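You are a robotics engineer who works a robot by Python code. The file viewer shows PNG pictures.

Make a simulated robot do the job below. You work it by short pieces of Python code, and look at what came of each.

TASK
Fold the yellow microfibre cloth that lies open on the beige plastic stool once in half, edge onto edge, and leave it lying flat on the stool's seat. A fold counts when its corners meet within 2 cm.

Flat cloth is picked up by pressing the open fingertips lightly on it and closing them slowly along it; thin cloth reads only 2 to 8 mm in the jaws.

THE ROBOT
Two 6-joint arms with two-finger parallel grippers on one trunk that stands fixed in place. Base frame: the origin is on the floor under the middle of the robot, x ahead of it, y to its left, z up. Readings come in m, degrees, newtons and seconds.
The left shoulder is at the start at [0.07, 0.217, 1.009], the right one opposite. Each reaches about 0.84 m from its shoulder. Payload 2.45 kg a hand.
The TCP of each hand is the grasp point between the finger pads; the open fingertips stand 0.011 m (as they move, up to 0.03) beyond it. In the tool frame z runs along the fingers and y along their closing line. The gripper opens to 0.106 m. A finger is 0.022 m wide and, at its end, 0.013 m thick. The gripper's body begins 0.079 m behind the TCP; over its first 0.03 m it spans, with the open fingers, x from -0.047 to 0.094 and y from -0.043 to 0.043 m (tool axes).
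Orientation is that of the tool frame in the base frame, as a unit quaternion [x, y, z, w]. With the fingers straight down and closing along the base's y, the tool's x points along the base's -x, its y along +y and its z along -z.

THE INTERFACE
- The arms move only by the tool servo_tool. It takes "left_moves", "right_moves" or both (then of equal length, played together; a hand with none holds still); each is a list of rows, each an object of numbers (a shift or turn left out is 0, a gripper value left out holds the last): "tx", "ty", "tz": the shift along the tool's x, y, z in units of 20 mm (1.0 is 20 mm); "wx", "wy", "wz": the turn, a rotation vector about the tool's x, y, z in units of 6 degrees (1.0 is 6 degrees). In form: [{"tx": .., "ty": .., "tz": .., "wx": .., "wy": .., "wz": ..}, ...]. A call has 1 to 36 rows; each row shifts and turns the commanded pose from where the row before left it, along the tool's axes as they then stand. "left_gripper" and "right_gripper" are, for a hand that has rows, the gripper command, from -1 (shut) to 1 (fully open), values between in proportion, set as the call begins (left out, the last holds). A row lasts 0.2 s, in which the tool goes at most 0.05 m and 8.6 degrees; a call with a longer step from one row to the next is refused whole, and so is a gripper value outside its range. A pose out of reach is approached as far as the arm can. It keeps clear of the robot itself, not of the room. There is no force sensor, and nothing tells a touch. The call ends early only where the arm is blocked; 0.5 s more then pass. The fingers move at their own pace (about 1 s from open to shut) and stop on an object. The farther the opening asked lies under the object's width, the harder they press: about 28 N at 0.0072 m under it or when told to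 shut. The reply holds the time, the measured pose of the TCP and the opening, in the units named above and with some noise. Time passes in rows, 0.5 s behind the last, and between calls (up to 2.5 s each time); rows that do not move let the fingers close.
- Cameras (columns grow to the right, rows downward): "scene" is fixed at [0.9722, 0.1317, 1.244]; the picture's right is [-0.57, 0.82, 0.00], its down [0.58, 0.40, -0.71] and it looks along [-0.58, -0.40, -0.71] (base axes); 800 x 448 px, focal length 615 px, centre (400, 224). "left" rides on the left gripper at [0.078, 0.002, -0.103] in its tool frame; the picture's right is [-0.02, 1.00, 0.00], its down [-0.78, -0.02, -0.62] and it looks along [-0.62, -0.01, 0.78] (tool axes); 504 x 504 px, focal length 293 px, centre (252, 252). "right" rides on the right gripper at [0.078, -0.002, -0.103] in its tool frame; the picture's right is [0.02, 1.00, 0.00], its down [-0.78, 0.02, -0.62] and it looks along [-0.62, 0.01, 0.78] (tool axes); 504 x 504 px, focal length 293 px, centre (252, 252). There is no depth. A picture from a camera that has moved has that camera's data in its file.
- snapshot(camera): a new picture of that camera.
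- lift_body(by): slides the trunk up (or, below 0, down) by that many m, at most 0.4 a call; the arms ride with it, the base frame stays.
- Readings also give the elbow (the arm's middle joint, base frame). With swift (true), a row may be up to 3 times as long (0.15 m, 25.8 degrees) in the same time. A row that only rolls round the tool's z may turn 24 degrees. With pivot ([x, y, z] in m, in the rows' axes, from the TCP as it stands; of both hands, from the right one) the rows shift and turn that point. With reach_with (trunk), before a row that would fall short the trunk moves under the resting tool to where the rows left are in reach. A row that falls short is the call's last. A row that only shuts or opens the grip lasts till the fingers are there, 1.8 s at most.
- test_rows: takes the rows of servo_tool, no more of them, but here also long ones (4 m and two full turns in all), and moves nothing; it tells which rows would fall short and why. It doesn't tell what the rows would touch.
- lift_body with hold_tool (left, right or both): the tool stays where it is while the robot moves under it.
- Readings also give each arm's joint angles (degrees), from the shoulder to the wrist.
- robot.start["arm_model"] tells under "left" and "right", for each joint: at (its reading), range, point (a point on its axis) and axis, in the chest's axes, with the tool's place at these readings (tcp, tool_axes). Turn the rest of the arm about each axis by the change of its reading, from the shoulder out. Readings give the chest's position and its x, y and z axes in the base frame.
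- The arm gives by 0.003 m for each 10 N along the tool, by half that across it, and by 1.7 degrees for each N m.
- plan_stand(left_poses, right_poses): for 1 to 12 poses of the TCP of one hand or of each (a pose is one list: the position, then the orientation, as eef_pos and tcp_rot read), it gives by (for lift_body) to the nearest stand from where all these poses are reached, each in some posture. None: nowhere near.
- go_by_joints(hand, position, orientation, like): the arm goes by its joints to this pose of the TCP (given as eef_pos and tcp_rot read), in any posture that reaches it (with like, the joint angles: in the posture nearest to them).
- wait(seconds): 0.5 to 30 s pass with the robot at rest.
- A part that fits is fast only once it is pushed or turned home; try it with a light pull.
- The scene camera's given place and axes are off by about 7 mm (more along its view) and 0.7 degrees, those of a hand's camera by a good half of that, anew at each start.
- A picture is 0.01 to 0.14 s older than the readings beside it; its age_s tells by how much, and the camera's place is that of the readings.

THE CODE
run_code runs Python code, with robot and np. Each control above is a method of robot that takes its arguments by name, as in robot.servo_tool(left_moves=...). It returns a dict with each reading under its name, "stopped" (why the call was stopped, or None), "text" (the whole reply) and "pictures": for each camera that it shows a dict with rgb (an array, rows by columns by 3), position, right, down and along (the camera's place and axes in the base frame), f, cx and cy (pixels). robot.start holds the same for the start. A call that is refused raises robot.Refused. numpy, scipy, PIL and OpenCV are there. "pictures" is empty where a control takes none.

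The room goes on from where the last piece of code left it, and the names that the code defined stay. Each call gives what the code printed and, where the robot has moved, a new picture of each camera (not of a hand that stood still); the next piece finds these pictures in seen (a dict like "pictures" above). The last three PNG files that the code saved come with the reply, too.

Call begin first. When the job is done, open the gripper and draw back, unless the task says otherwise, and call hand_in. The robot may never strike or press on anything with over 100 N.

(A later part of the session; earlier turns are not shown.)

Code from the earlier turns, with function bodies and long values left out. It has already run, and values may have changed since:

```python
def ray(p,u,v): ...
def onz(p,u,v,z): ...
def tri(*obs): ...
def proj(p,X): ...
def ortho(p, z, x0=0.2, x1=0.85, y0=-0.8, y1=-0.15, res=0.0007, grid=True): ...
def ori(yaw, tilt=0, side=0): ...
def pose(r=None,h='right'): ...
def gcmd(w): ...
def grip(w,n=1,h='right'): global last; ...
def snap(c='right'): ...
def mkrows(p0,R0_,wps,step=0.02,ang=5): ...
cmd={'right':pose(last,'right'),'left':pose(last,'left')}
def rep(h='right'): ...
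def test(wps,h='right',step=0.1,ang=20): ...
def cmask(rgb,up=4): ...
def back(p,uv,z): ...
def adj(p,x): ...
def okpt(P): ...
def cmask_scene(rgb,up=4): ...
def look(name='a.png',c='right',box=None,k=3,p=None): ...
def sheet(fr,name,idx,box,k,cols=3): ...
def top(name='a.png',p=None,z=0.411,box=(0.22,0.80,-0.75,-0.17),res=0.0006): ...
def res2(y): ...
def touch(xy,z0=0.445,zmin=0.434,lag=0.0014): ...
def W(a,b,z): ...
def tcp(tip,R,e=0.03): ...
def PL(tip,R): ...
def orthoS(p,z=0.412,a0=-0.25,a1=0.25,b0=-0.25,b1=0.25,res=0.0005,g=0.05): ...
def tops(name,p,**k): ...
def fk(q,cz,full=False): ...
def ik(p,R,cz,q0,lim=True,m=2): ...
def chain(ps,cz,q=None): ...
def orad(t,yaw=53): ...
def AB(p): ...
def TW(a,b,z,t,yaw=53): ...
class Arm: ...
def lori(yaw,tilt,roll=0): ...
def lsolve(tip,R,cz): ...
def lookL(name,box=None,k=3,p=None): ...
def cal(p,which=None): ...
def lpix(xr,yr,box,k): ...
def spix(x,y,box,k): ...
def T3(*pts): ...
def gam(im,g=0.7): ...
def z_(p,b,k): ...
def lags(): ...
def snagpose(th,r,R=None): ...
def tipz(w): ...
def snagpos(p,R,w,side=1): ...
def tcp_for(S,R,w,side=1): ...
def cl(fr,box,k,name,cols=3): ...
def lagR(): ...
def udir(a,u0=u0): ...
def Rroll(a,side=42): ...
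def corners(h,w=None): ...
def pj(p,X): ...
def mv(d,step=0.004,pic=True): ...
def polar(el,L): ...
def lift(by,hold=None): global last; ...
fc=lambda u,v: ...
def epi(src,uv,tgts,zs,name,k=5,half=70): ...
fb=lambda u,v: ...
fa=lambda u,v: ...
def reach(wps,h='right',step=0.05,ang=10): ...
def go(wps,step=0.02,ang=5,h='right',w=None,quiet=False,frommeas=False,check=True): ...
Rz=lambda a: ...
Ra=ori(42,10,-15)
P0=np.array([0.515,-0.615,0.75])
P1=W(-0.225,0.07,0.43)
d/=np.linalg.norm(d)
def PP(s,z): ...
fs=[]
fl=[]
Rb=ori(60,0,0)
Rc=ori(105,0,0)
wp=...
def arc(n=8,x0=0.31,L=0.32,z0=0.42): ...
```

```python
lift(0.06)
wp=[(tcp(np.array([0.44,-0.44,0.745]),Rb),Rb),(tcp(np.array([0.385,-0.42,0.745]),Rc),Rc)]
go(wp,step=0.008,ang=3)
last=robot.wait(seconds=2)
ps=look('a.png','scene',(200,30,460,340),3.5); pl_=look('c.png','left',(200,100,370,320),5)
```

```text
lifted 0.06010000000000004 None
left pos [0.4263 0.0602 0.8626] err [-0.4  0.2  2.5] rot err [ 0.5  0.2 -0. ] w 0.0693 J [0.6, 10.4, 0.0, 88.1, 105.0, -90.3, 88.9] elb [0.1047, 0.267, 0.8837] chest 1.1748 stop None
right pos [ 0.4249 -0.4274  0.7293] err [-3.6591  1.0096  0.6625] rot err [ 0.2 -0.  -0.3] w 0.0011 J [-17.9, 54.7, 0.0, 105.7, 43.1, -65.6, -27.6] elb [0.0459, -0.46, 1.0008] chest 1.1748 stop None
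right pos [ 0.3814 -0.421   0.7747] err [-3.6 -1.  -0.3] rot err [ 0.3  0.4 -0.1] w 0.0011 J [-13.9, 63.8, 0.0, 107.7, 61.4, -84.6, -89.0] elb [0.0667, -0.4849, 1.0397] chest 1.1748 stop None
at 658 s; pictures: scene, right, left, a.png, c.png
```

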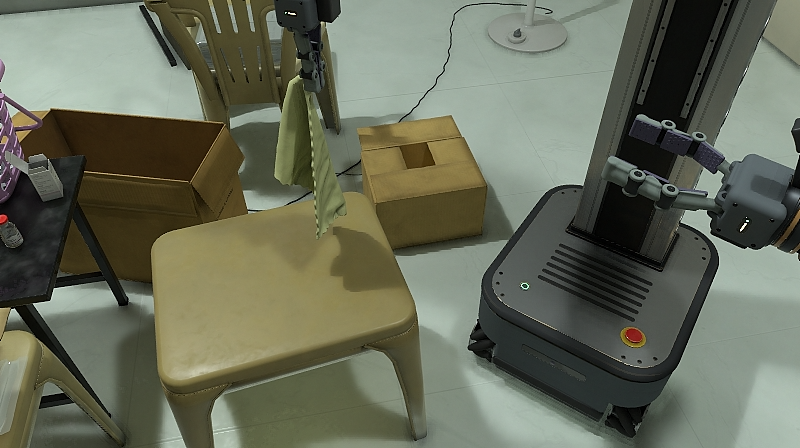

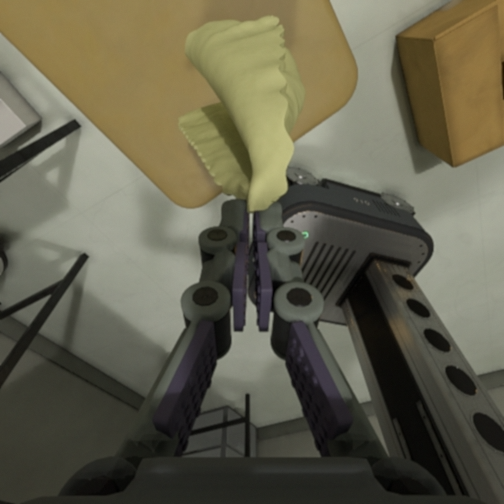

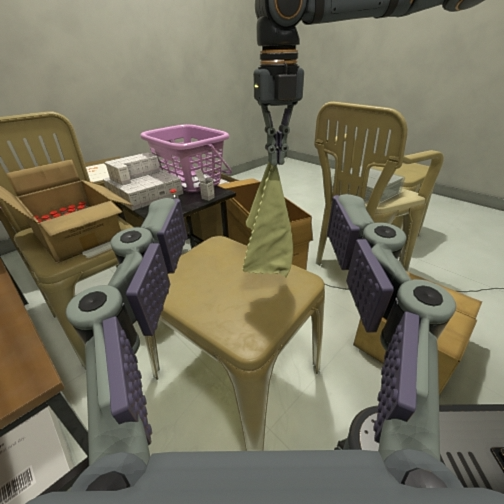

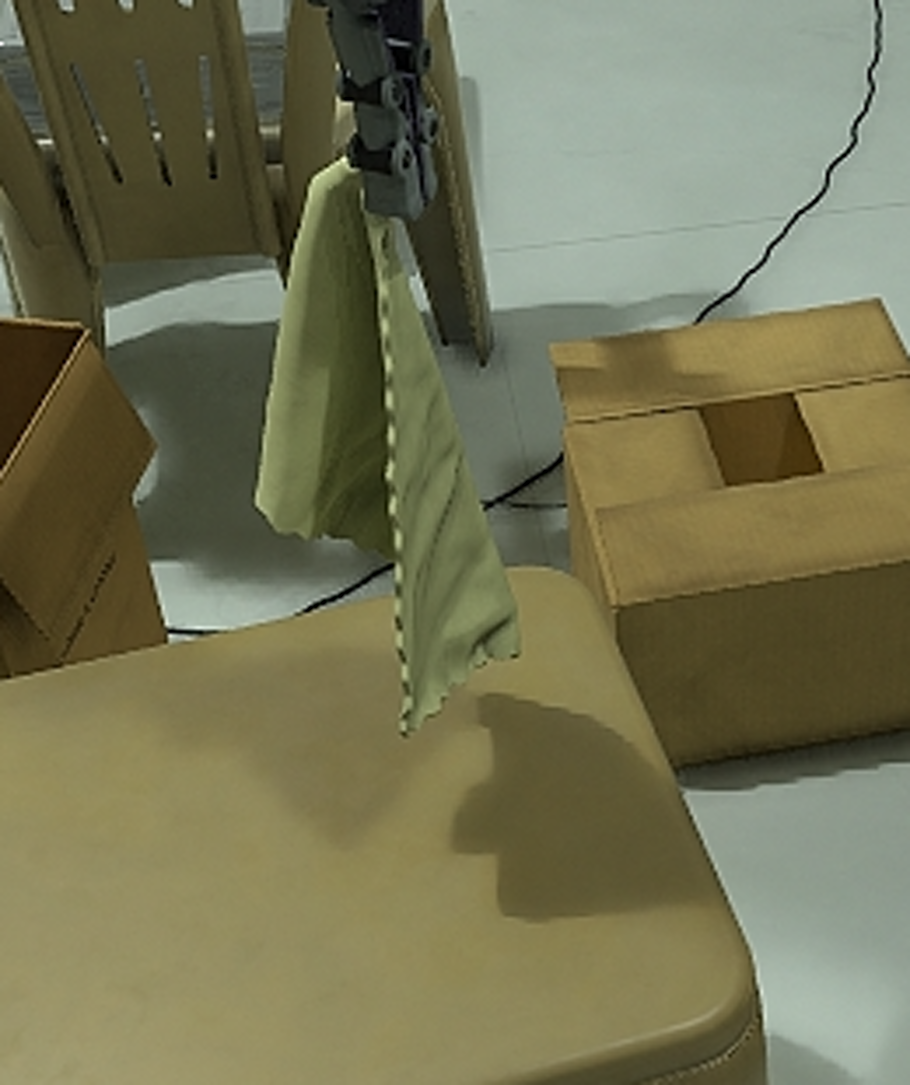

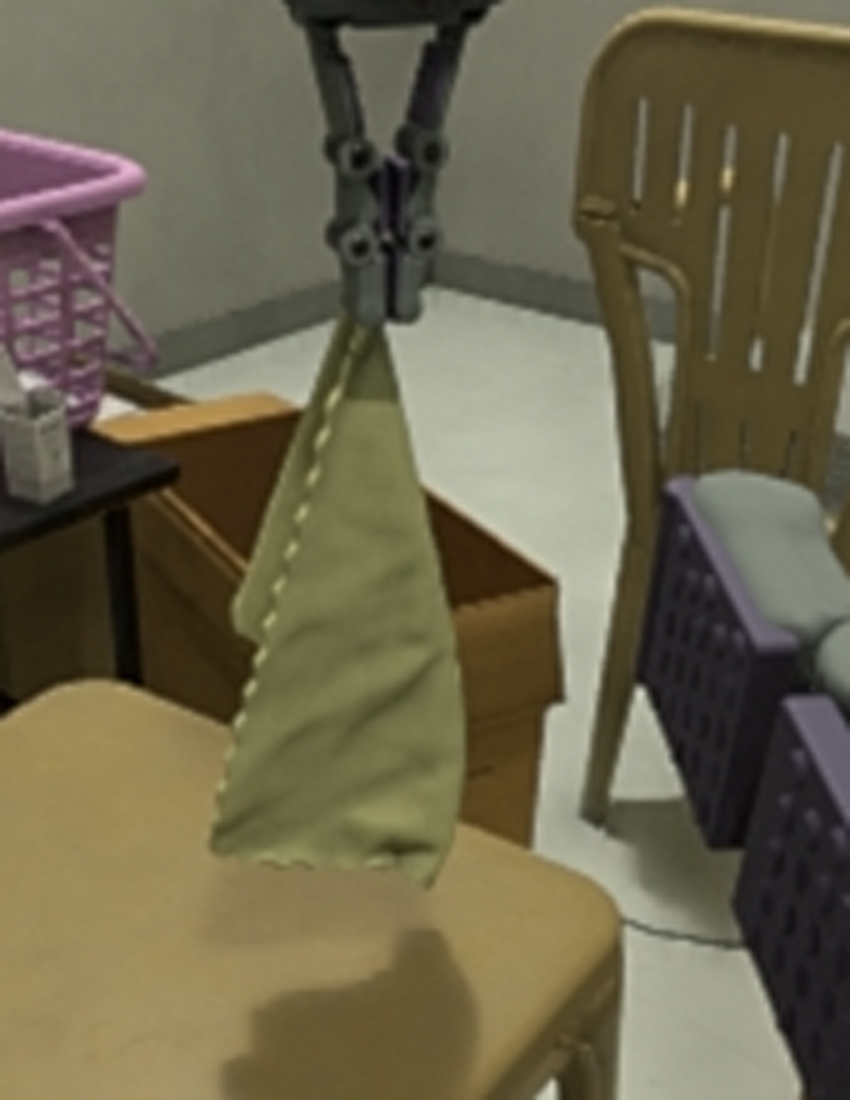

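```python
Sx=cal(ps)
K3=tri((Sx,347.5,217.5),(pl_,286,277))[0];print('K3',K3,AB(K3),'K4',tri((Sx,315,240),(pl_,242.6,270)))
fs=[];fl=[]
for x,y,z in [(0.40,-0.42,0.72),(0.44,-0.42,0.70),(0.48,-0.42,0.675),(0.51,-0.42,0.645)]:
    Rc=ori(105,0,-15*(x-0.385)/0.125)
    go([(tcp(np.array([x,y,z]),Rc),Rc)],step=0.008); fs.append(snap('scene')['rgb']);fl.append(snap('left')['rgb'])
cl(fs,(190,70,420,320),3,'a.png',2); cl(fl,(190,150,340,330),4,'b.png',2)
```

```text
K3 [ 0.35   -0.4118  0.4603] [-0.1498 -0.0588] K4 (array([ 0.4574, -0.3948,  0.5003]), [np.float64(0.0015533908211180975), np.float64(0.0015533908211180479)])
right pos [ 0.3944 -0.4206  0.7512] err [-4.6898 -0.3561  1.2148] rot err [ 0.2  0.2 -0.2] w 0.0011 J [-10.8, 55.5, 0.0, 103.8, 54.4, -85.4, -93.5] elb [0.0671, -0.4613, 1.0078] chest 1.1748 stop None
right pos [ 0.4329 -0.4211  0.7301] err [-3.7694 -0.2076  0.2988] rot err [ 0.   0.1 -0.3] w 0.0011 J [-4.3, 46.4, 0.0, 96.5, 47.4, -83.8, -100.1] elb [0.082, -0.429, 0.9666] chest 1.1748 stop None
right pos [ 0.4706 -0.4223  0.704 ] err [-3.6723 -0.7653 -0.4081] rot err [ 0.1  0.1 -0.2] w 0.0011 J [1.6, 39.1, 0.0, 87.1, 42.6, -78.5, -107.1] elb [0.108, -0.4068, 0.9463] chest 1.1748 stop None
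right pos [ 0.4983 -0.4222  0.674 ] err [-4.2    -0.1904  0.0222] rot err [ 0.2  0.4 -0.3] w 0.0011 J [6.6, 33.6, 0.0, 77.4, 39.3, -72.5, -112.8] elb [0.1276, -0.3817, 0.9318] chest 1.1748 stop None
at 669 s; pictures: scene, right, a.png, b.png
```

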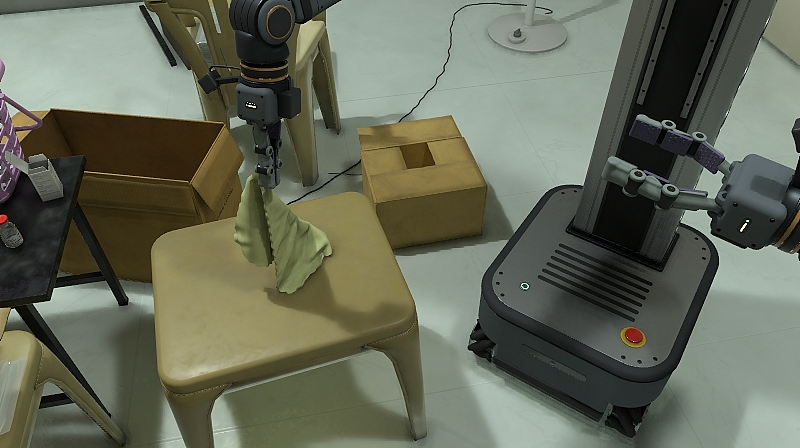

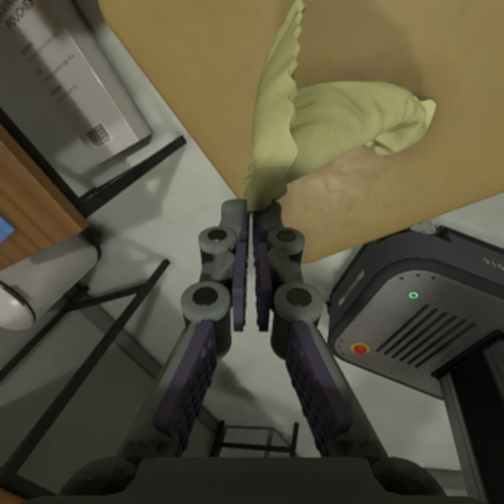

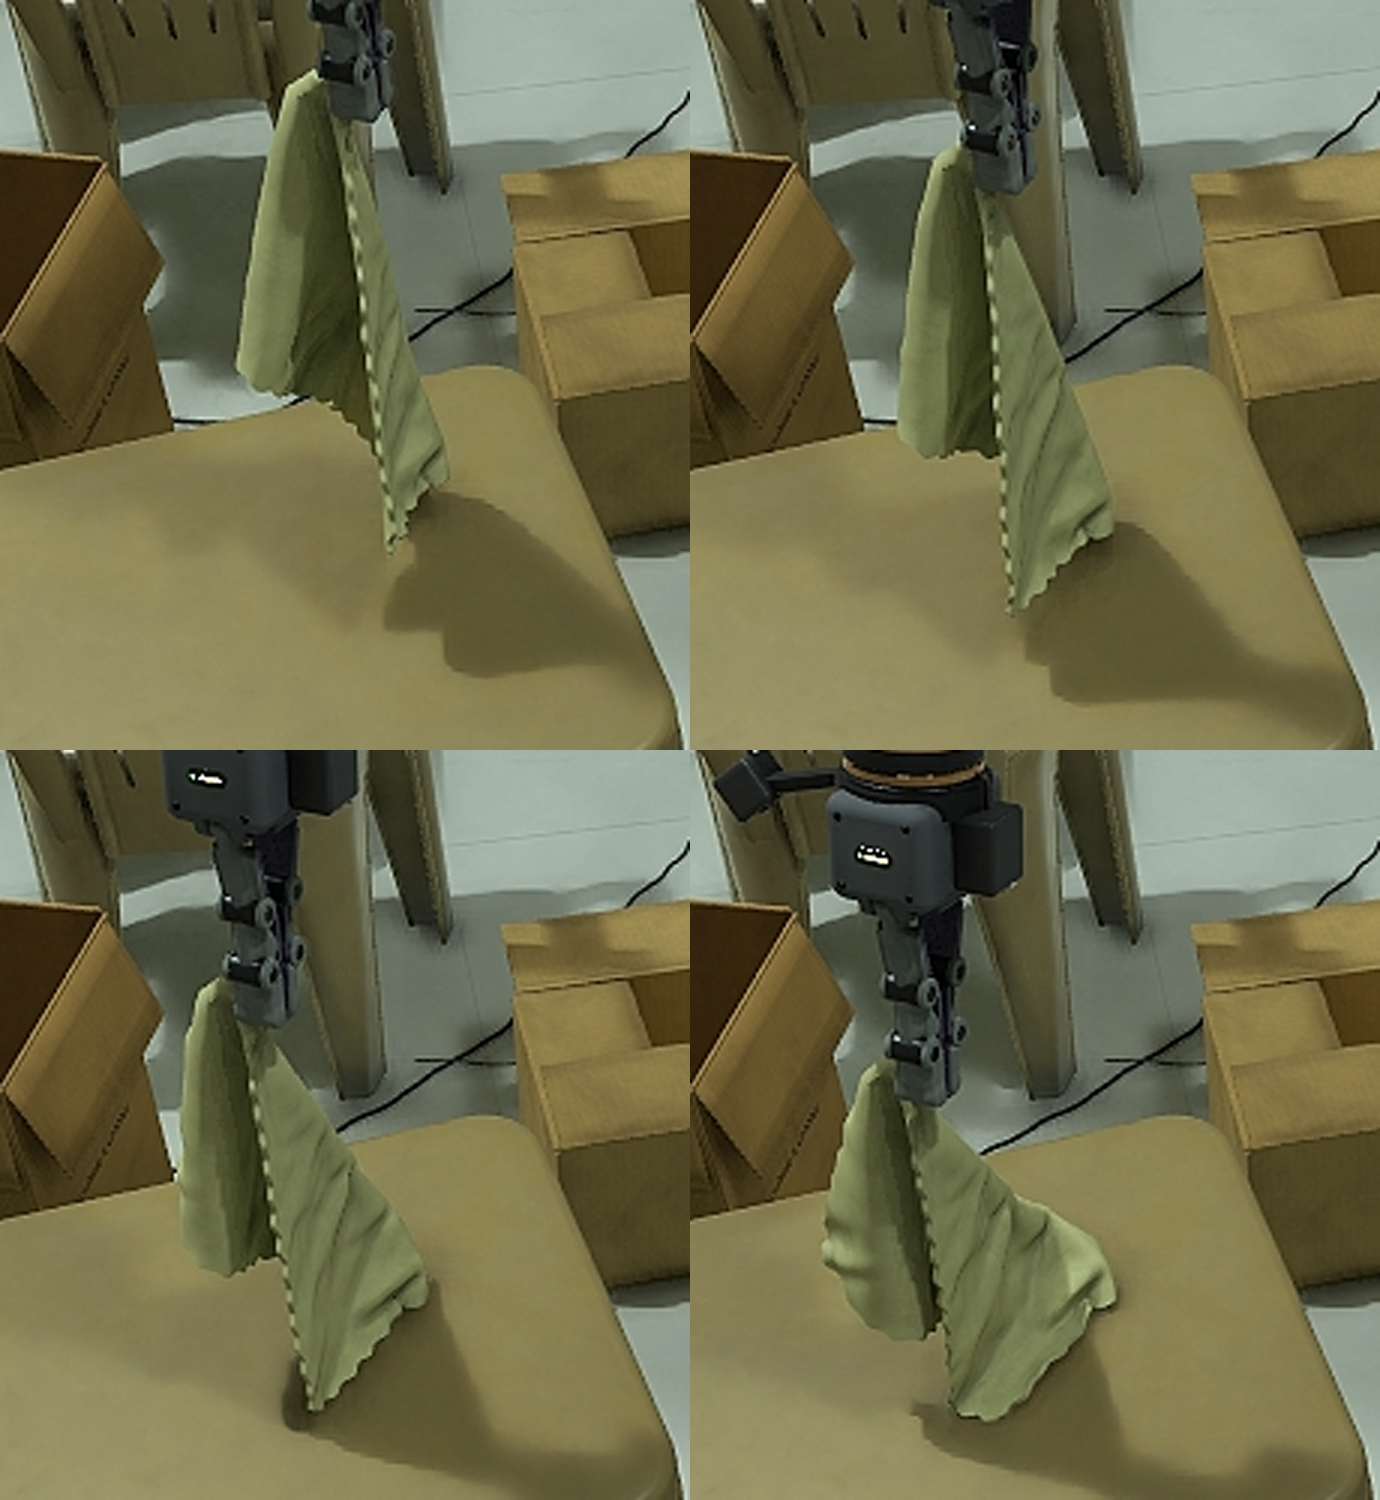

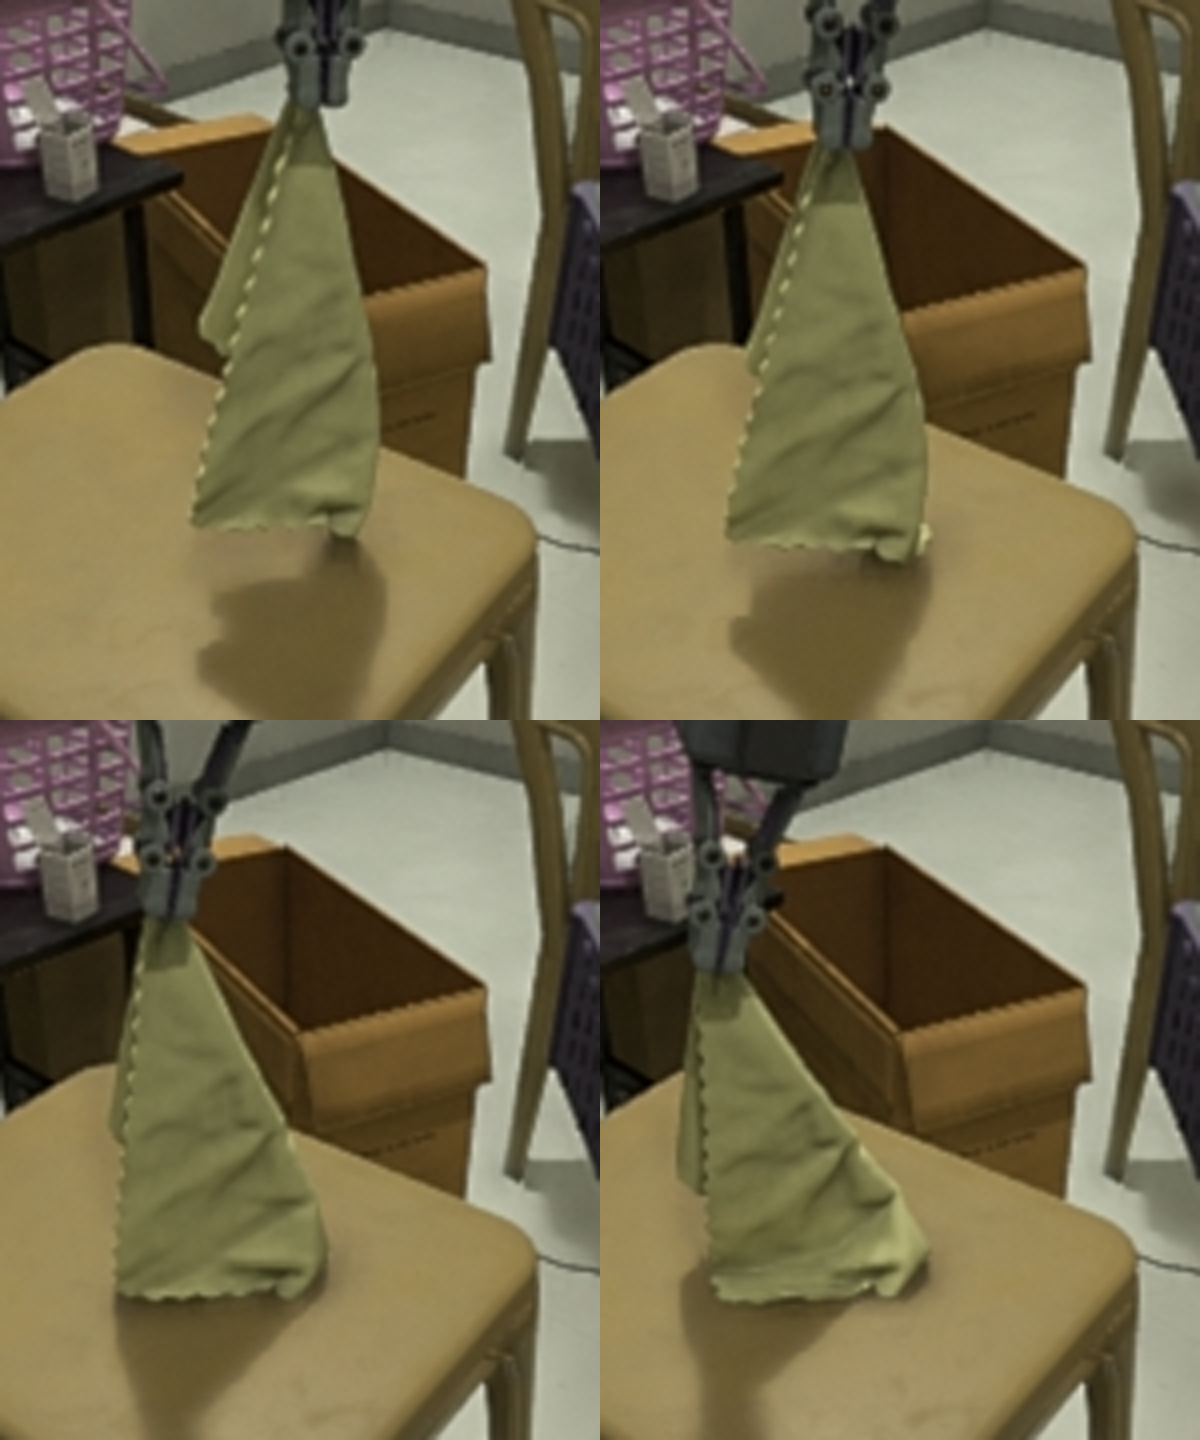

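```python
fs=[];fl=[];fr=[]
def shots():
    fs.append(snap('scene')['rgb']);fl.append(snap('left')['rgb']);fr.append(snap('right')['rgb'])
Rc=ori(105,0,-18)
def tipnow(): return cmd['right'][0]+cmd['right'][1].apply([0,0,0.03])
for dx,dy,dz in [(0.025,-0.012,-0.035),(0.025,-0.008,-0.035)]:
    go([(tcp(tipnow()+[dx,dy,0],Rc),Rc)],step=0.008,quiet=True)
    lift(dz); shots()
cl(fs,(170,110,400,330),3.2,'a.png',2); cl(fr,(180,0,480,260),2.4,'b.png',2)
```

```text
lifted -0.035600000000000076 None
left pos [0.4249 0.0609 0.8283] err [-1.8  0.9  3.8] rot err [0.4 0.2 0.2] w 0.0693 J [0.4, 10.5, 0.0, 88.4, 105.2, -90.3, 88.9] elb [0.1017, 0.268, 0.8465] chest 1.1392 stop None
right pos [ 0.5219 -0.4357  0.6369] err [-4.1454 -1.3006 -1.0317] rot err [-0.1  0.1 -0.1] w 0.0011 J [10.6, 33.1, 0.0, 71.1, 40.6, -68.5, -117.0] elb [0.1483, -0.3768, 0.9004] chest 1.1392 stop None
lifted -0.03249999999999997 None
left pos [0.4258 0.0617 0.7935] err [-0.9  1.7  1.5] rot err [0.4 0.2 0.2] w 0.0693 J [0.4, 10.5, 0.0, 88.2, 105.2, -90.3, 88.7] elb [0.1015, 0.2716, 0.8136] chest 1.1067 stop None
right pos [ 0.5477 -0.4436  0.6033] err [-3.3454 -1.2006 -2.1317] rot err [-0.1  0.1 -0.1] w 0.0011 J [17.8, 30.8, 0.0, 62.4, 38.5, -68.0, -121.0] elb [0.173, -0.3705, 0.8728] chest 1.1067 stop None
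at 675 s; pictures: scene, right, left, a.png, b.png
```

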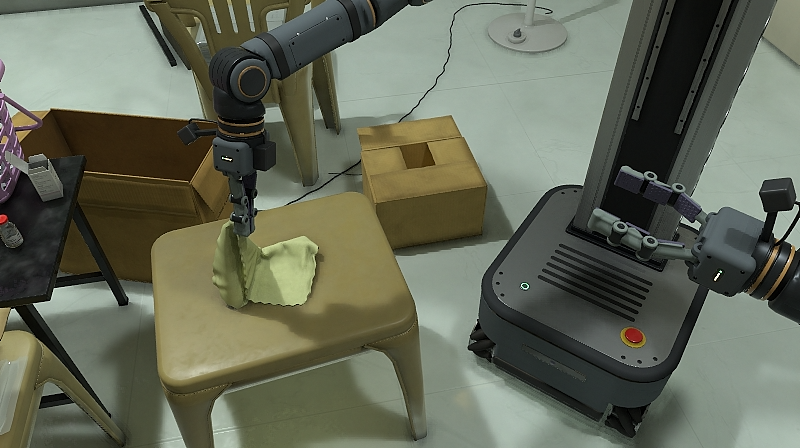

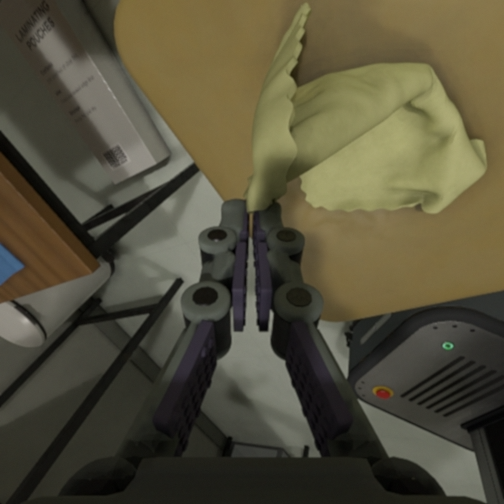

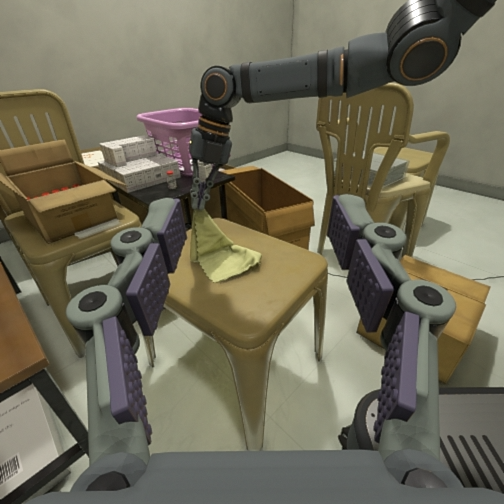

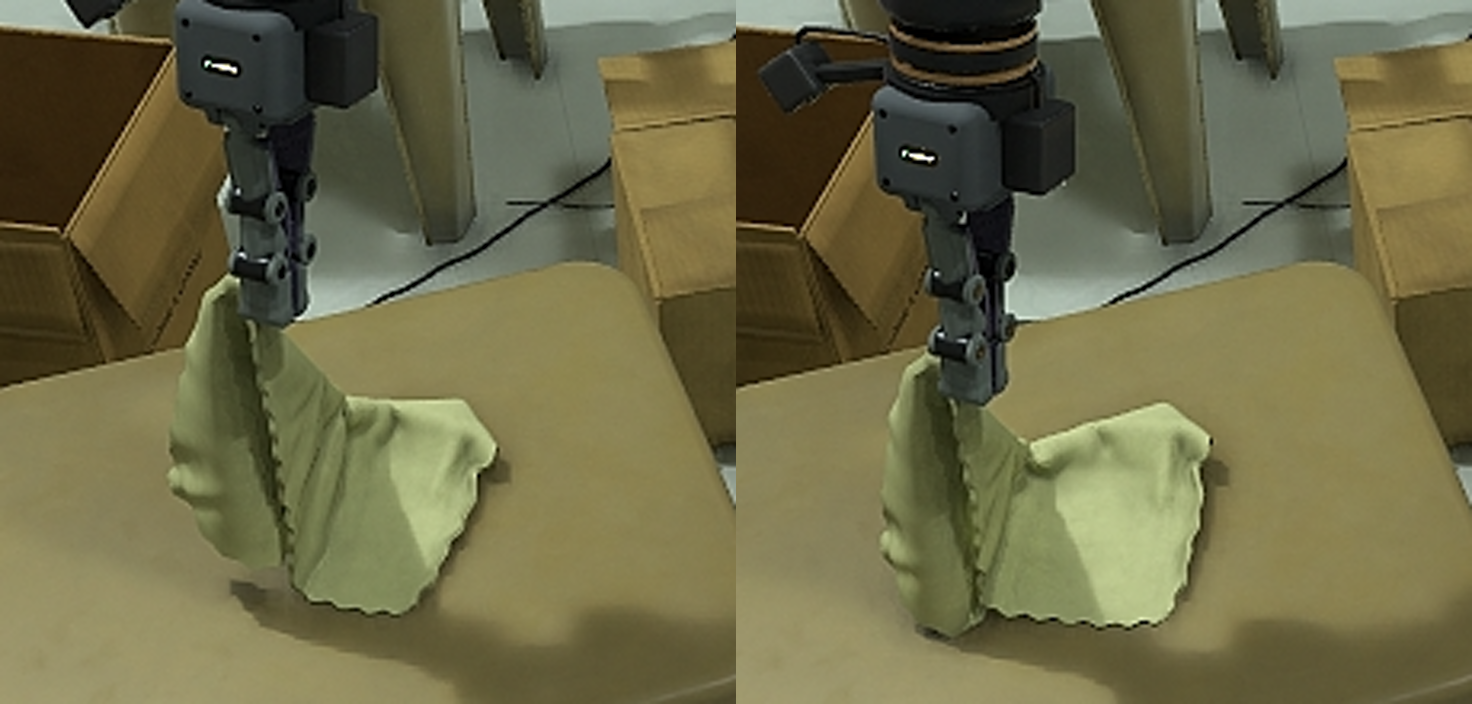

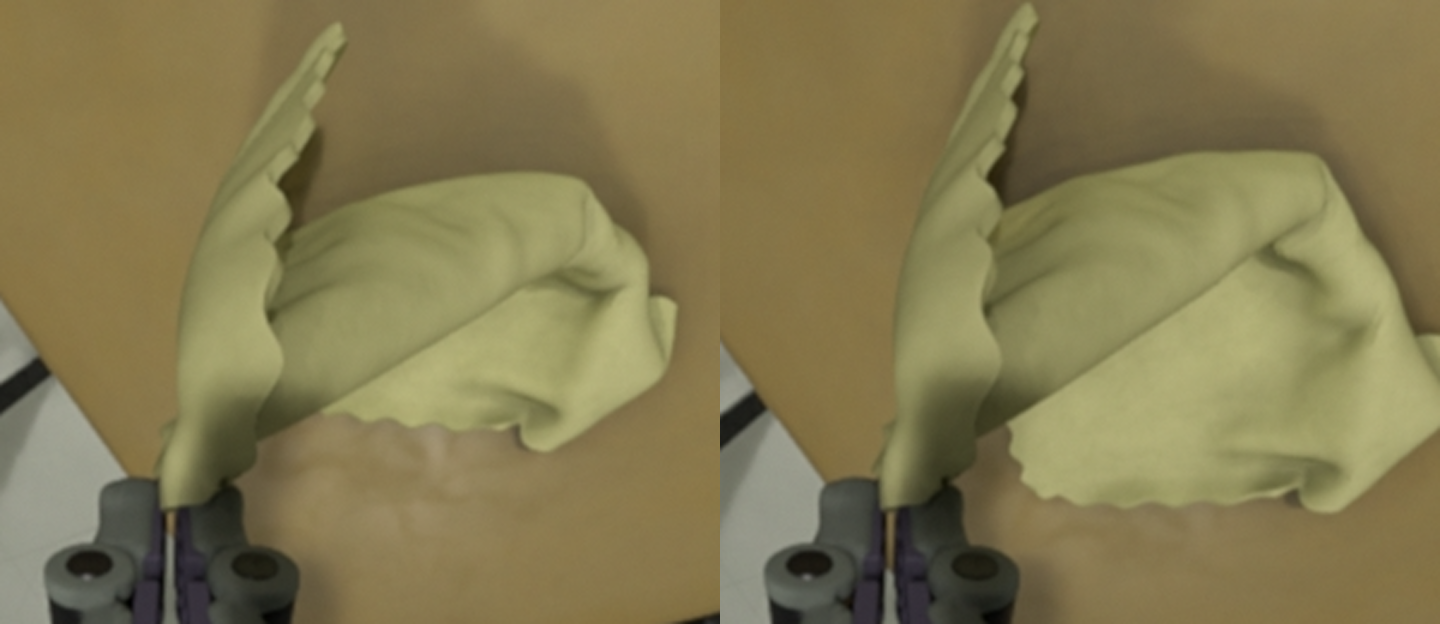

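```python
ps=snap('scene');pr=snap('right');pl_=snap('left')
tops('a.png',ps); tops('b.png',pr); look('c.png',box=(170,180,290,300),k=8,p=pl_)
print(tipnow(),AB(tipnow()))
Sx=cal(ps);Rx=cal(pr)
print('K2',tri((Rx,307,4),(Sx,212,280)),tri((Rx,307,4),(Sx,214,262)))
print('K4',tri((Rx,305,207),(Sx,303,305)))
print('K3',tri((Rx,484,141),(Sx,306,236)),tri((Rx,484,141),(Sx,318,248)))
```

```text
[ 0.56   -0.44    0.5769] [0.0349 0.0451]
K2 (array([ 0.5862, -0.5193,  0.4408]), [np.float64(0.003176755940518668), np.float64(0.0031767559405188606)]) (array([ 0.5771, -0.5173,  0.4788]), [np.float64(0.00037994426830295045), np.float64(0.00037994426830285883)])
K4 (array([ 0.5296, -0.3694,  0.4191]), [np.float64(0.002563548097053553), np.float64(0.002563548097053702)])
K3 (array([ 0.4122, -0.4747,  0.4129]), [np.float64(0.010294099140518447), np.float64(0.010294099140518534)]) (array([ 0.3923, -0.4679,  0.3662]), [np.float64(0.010101193047722522), np.float64(0.010101193047722523)])
at 676 s; pictures: a.png, b.png, c.png
```

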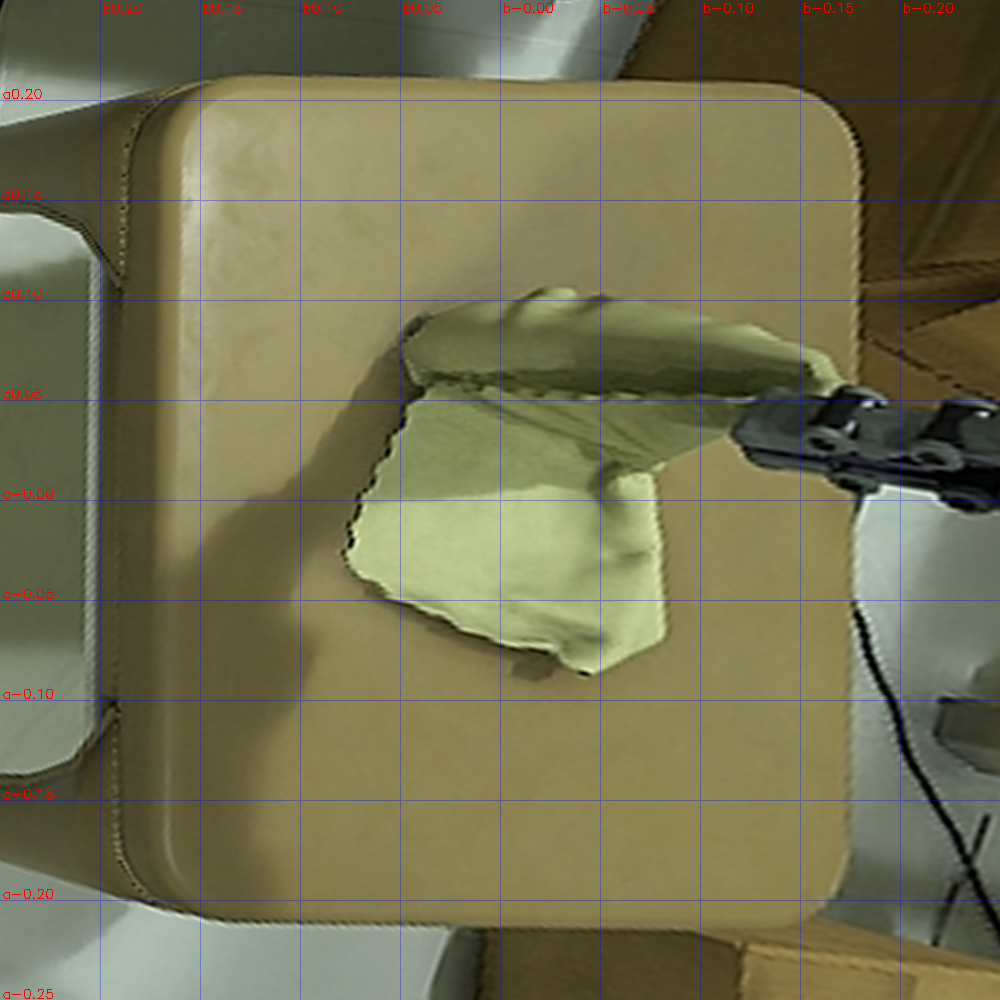

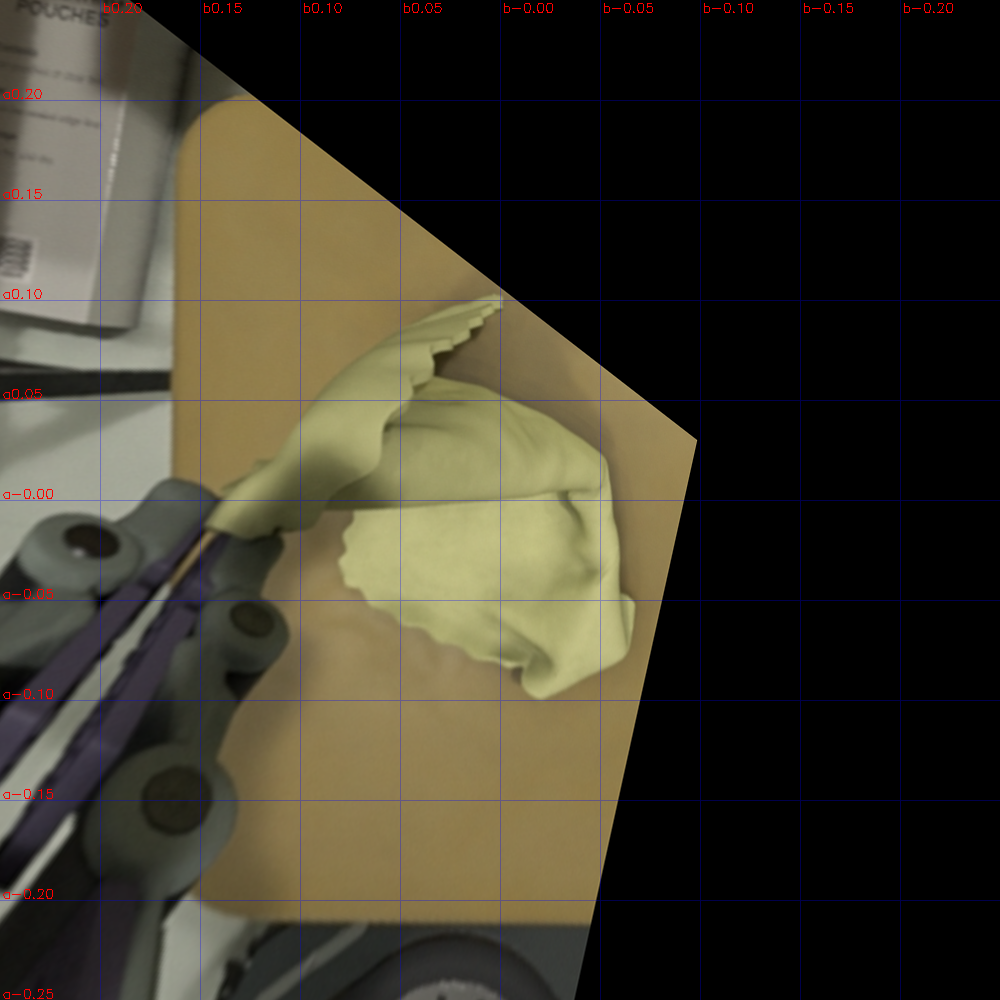

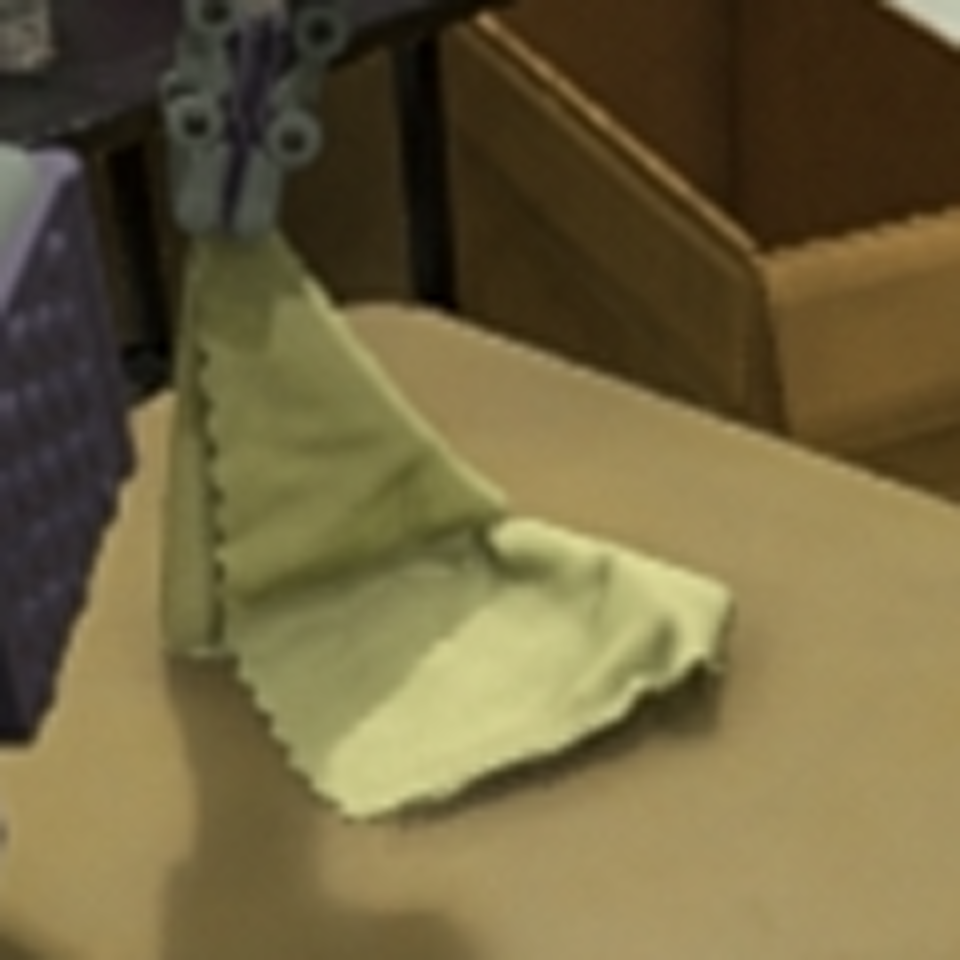

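```python
lift(0.07)
Rv=ori(105,0,0)
go([(tcp(np.array([0.50,-0.43,0.70]),ori(105,0,-10)),ori(105,0,-10)),(tcp(np.array([0.46,-0.41,0.75]),Rv),Rv)],step=0.01,ang=3)
wp=[(tcp(np.array([0.46,-0.41,0.75])+(np.array([0.42,-0.36,0.75])-np.array([0.46,-0.41,0.75]))*i/5,ori(y)),ori(y)) for i,y in enumerate([65,25,-15,-55,-95],1)]
print(reach(wp,step=0.02,ang=7))
print(reach(wp+[(tcp(np.array([0.345,-0.215,0.75]),ori(-95)),ori(-95)),(tcp(np.array([0.345,-0.215,0.68]),ori(-95)),ori(-95))],step=0.03,ang=12))
go(wp,step=0.01,ang=4)
last=robot.wait(seconds=2)
ps=look('a.png','scene',(220,30,460,340),3.5); pl_=look('c.png','left',(180,100,350,330),5)
```

```text
lifted 0.06689999999999996 None
left pos [0.4261 0.0604 0.8615] err [-0.6  0.4  2.6] rot err [0.5 0.2 0. ] w 0.0693 J [0.4, 10.5, 0.0, 88.5, 105.1, -90.3, 89.0] elb [0.1031, 0.2708, 0.8811] chest 1.1736 stop None
right pos [ 0.5483 -0.4431  0.6715] err [-2.7454 -0.7006 -0.8317] rot err [-0.1  0.1 -0.1] w 0.0011 J [17.8, 30.9, 0.0, 62.6, 38.5, -68.3, -120.8] elb [0.1758, -0.3696, 0.9385] chest 1.1736 stop None
right pos [ 0.4565 -0.4108  0.7807] err [-3.5 -0.8  0.7] rot err [ 0.  -0.2 -0.3] w 0.0011 J [8.5, 40.1, 0.0, 94.9, 40.5, -101.9, -101.6] elb [0.1327, -0.4071, 0.9541] chest 1.1736 stop None
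every row is in reach
right hand would fall short: row 25, 26 (row 25: joint 5 at its end (1 is at the shoulder); short by 0.01 m and 0.0 degrees; another posture of the arm reaches the last pose; with reach_with the robot looks for a place from which the rows are in reach)
right pos [ 0.4164 -0.3601  0.7815] err [-3.6 -0.1  1.5] rot err [0.4 0.2 0.1] w 0.0011 J [0.0, 39.9, 0.0, 107.9, 41.6, -103.6, 106.8] elb [0.0994, -0.4074, 0.9432] chest 1.1736 stop None
at 696 s; pictures: scene, right, left, a.png, c.png
```

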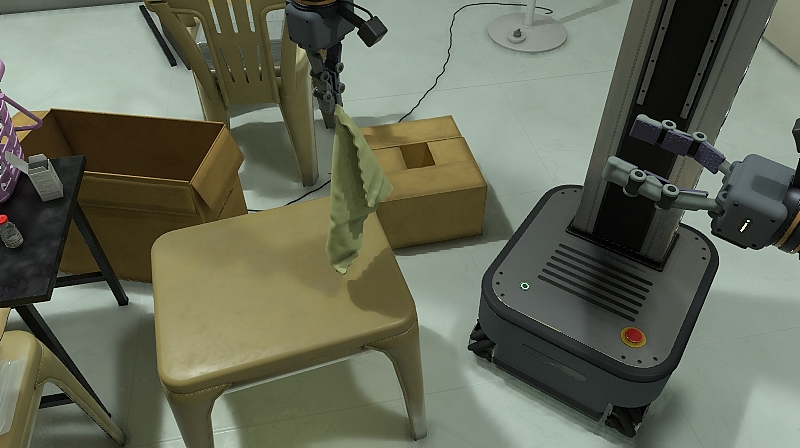

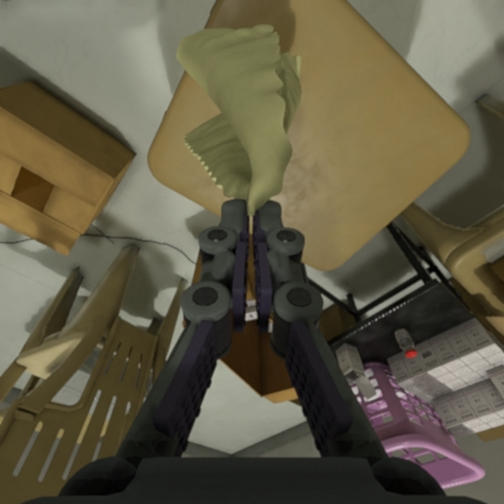

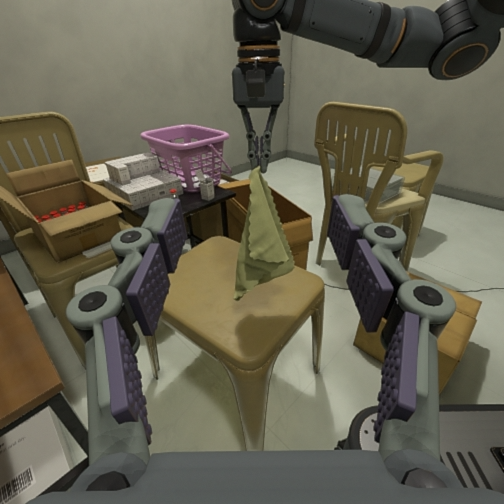

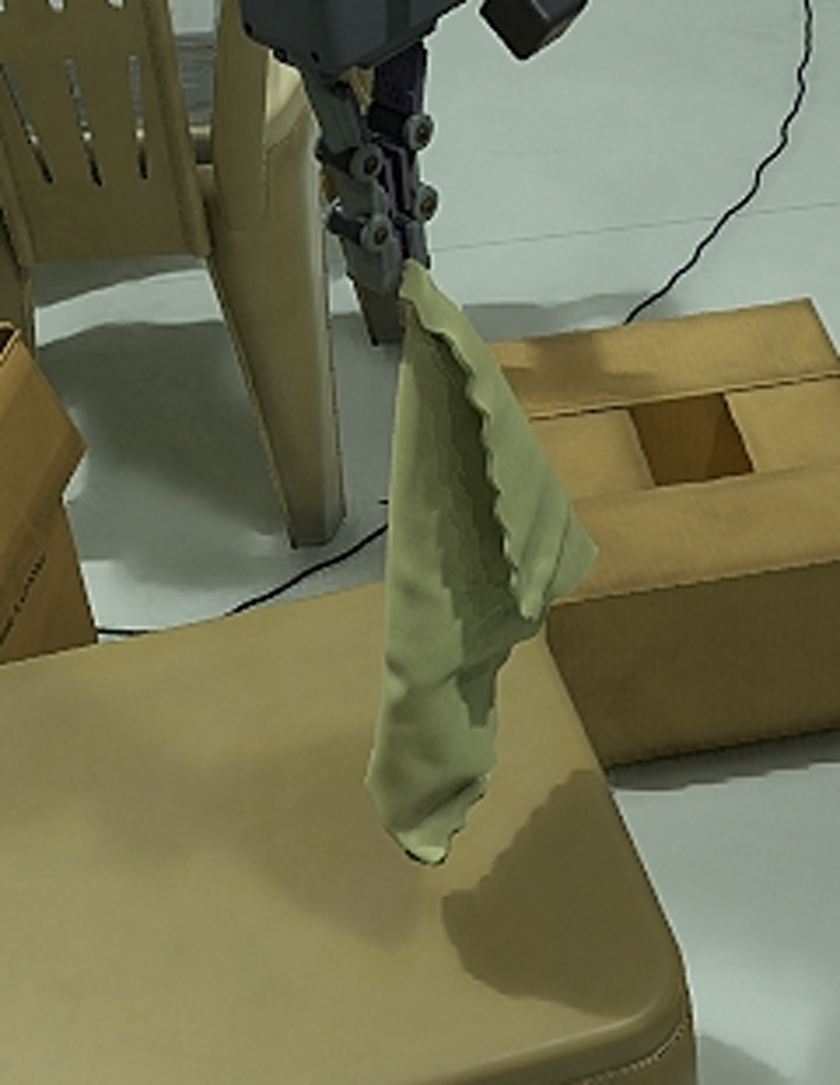

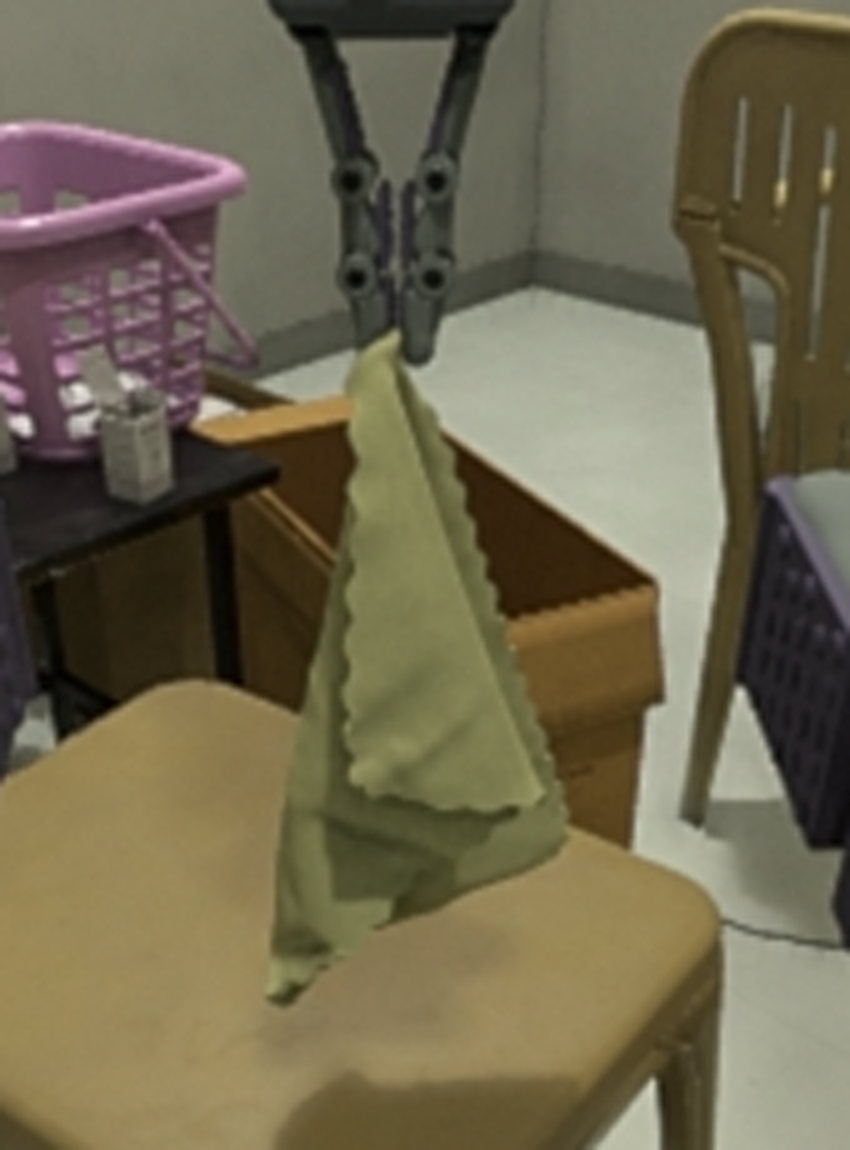

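```python
Rh=ori(0,0,35)
wp=[(tcp(np.array([0.42,-0.35,0.78]),ori(-48,0,0)),ori(-48,0,0)),(tcp(np.array([0.42,-0.32,0.82]),ori(0,0,15)),ori(0,0,15)),(tcp(np.array([0.42,-0.15,0.89]),Rh),Rh)]
print(reach(wp,step=0.02,ang=7))
go(wp,step=0.012,ang=4)
lift(-0.05)
last=robot.wait(seconds=2)
ps=look('a.png','scene',(380,50,580,330),4); pl_=look('c.png','left',(150,0,380,400),3)
```

```text
every row is in reach
right pos [ 0.4179 -0.1681  0.9146] err [-2.1    -0.8927  0.0254] rot err [ 0.2  0.3 -0. ] w 0.0011 J [11.1, 27.9, 0.0, 119.7, 71.1, -110.8, 34.8] elb [0.1497, -0.3574, 0.9225] chest 1.1736 stop None
lifted -0.04810000000000003 None
left pos [0.4254 0.0611 0.8145] err [-1.3  1.1  3.7] rot err [ 0.2  0.2 -0.1] w 0.0693 J [0.4, 10.5, 0.0, 88.4, 105.1, -90.3, 88.9] elb [0.0996, 0.2684, 0.8331] chest 1.1255 stop None
right pos [ 0.418  -0.1684  0.8667] err [-2.     -1.1927  0.2254] rot err [0.2 0.2 0.1] w 0.0011 J [10.8, 27.9, 0.0, 119.7, 71.0, -110.6, 34.6] elb [0.1476, -0.3568, 0.876] chest 1.1255 stop None
at 712 s; pictures: scene, right, left, a.png, c.png
```

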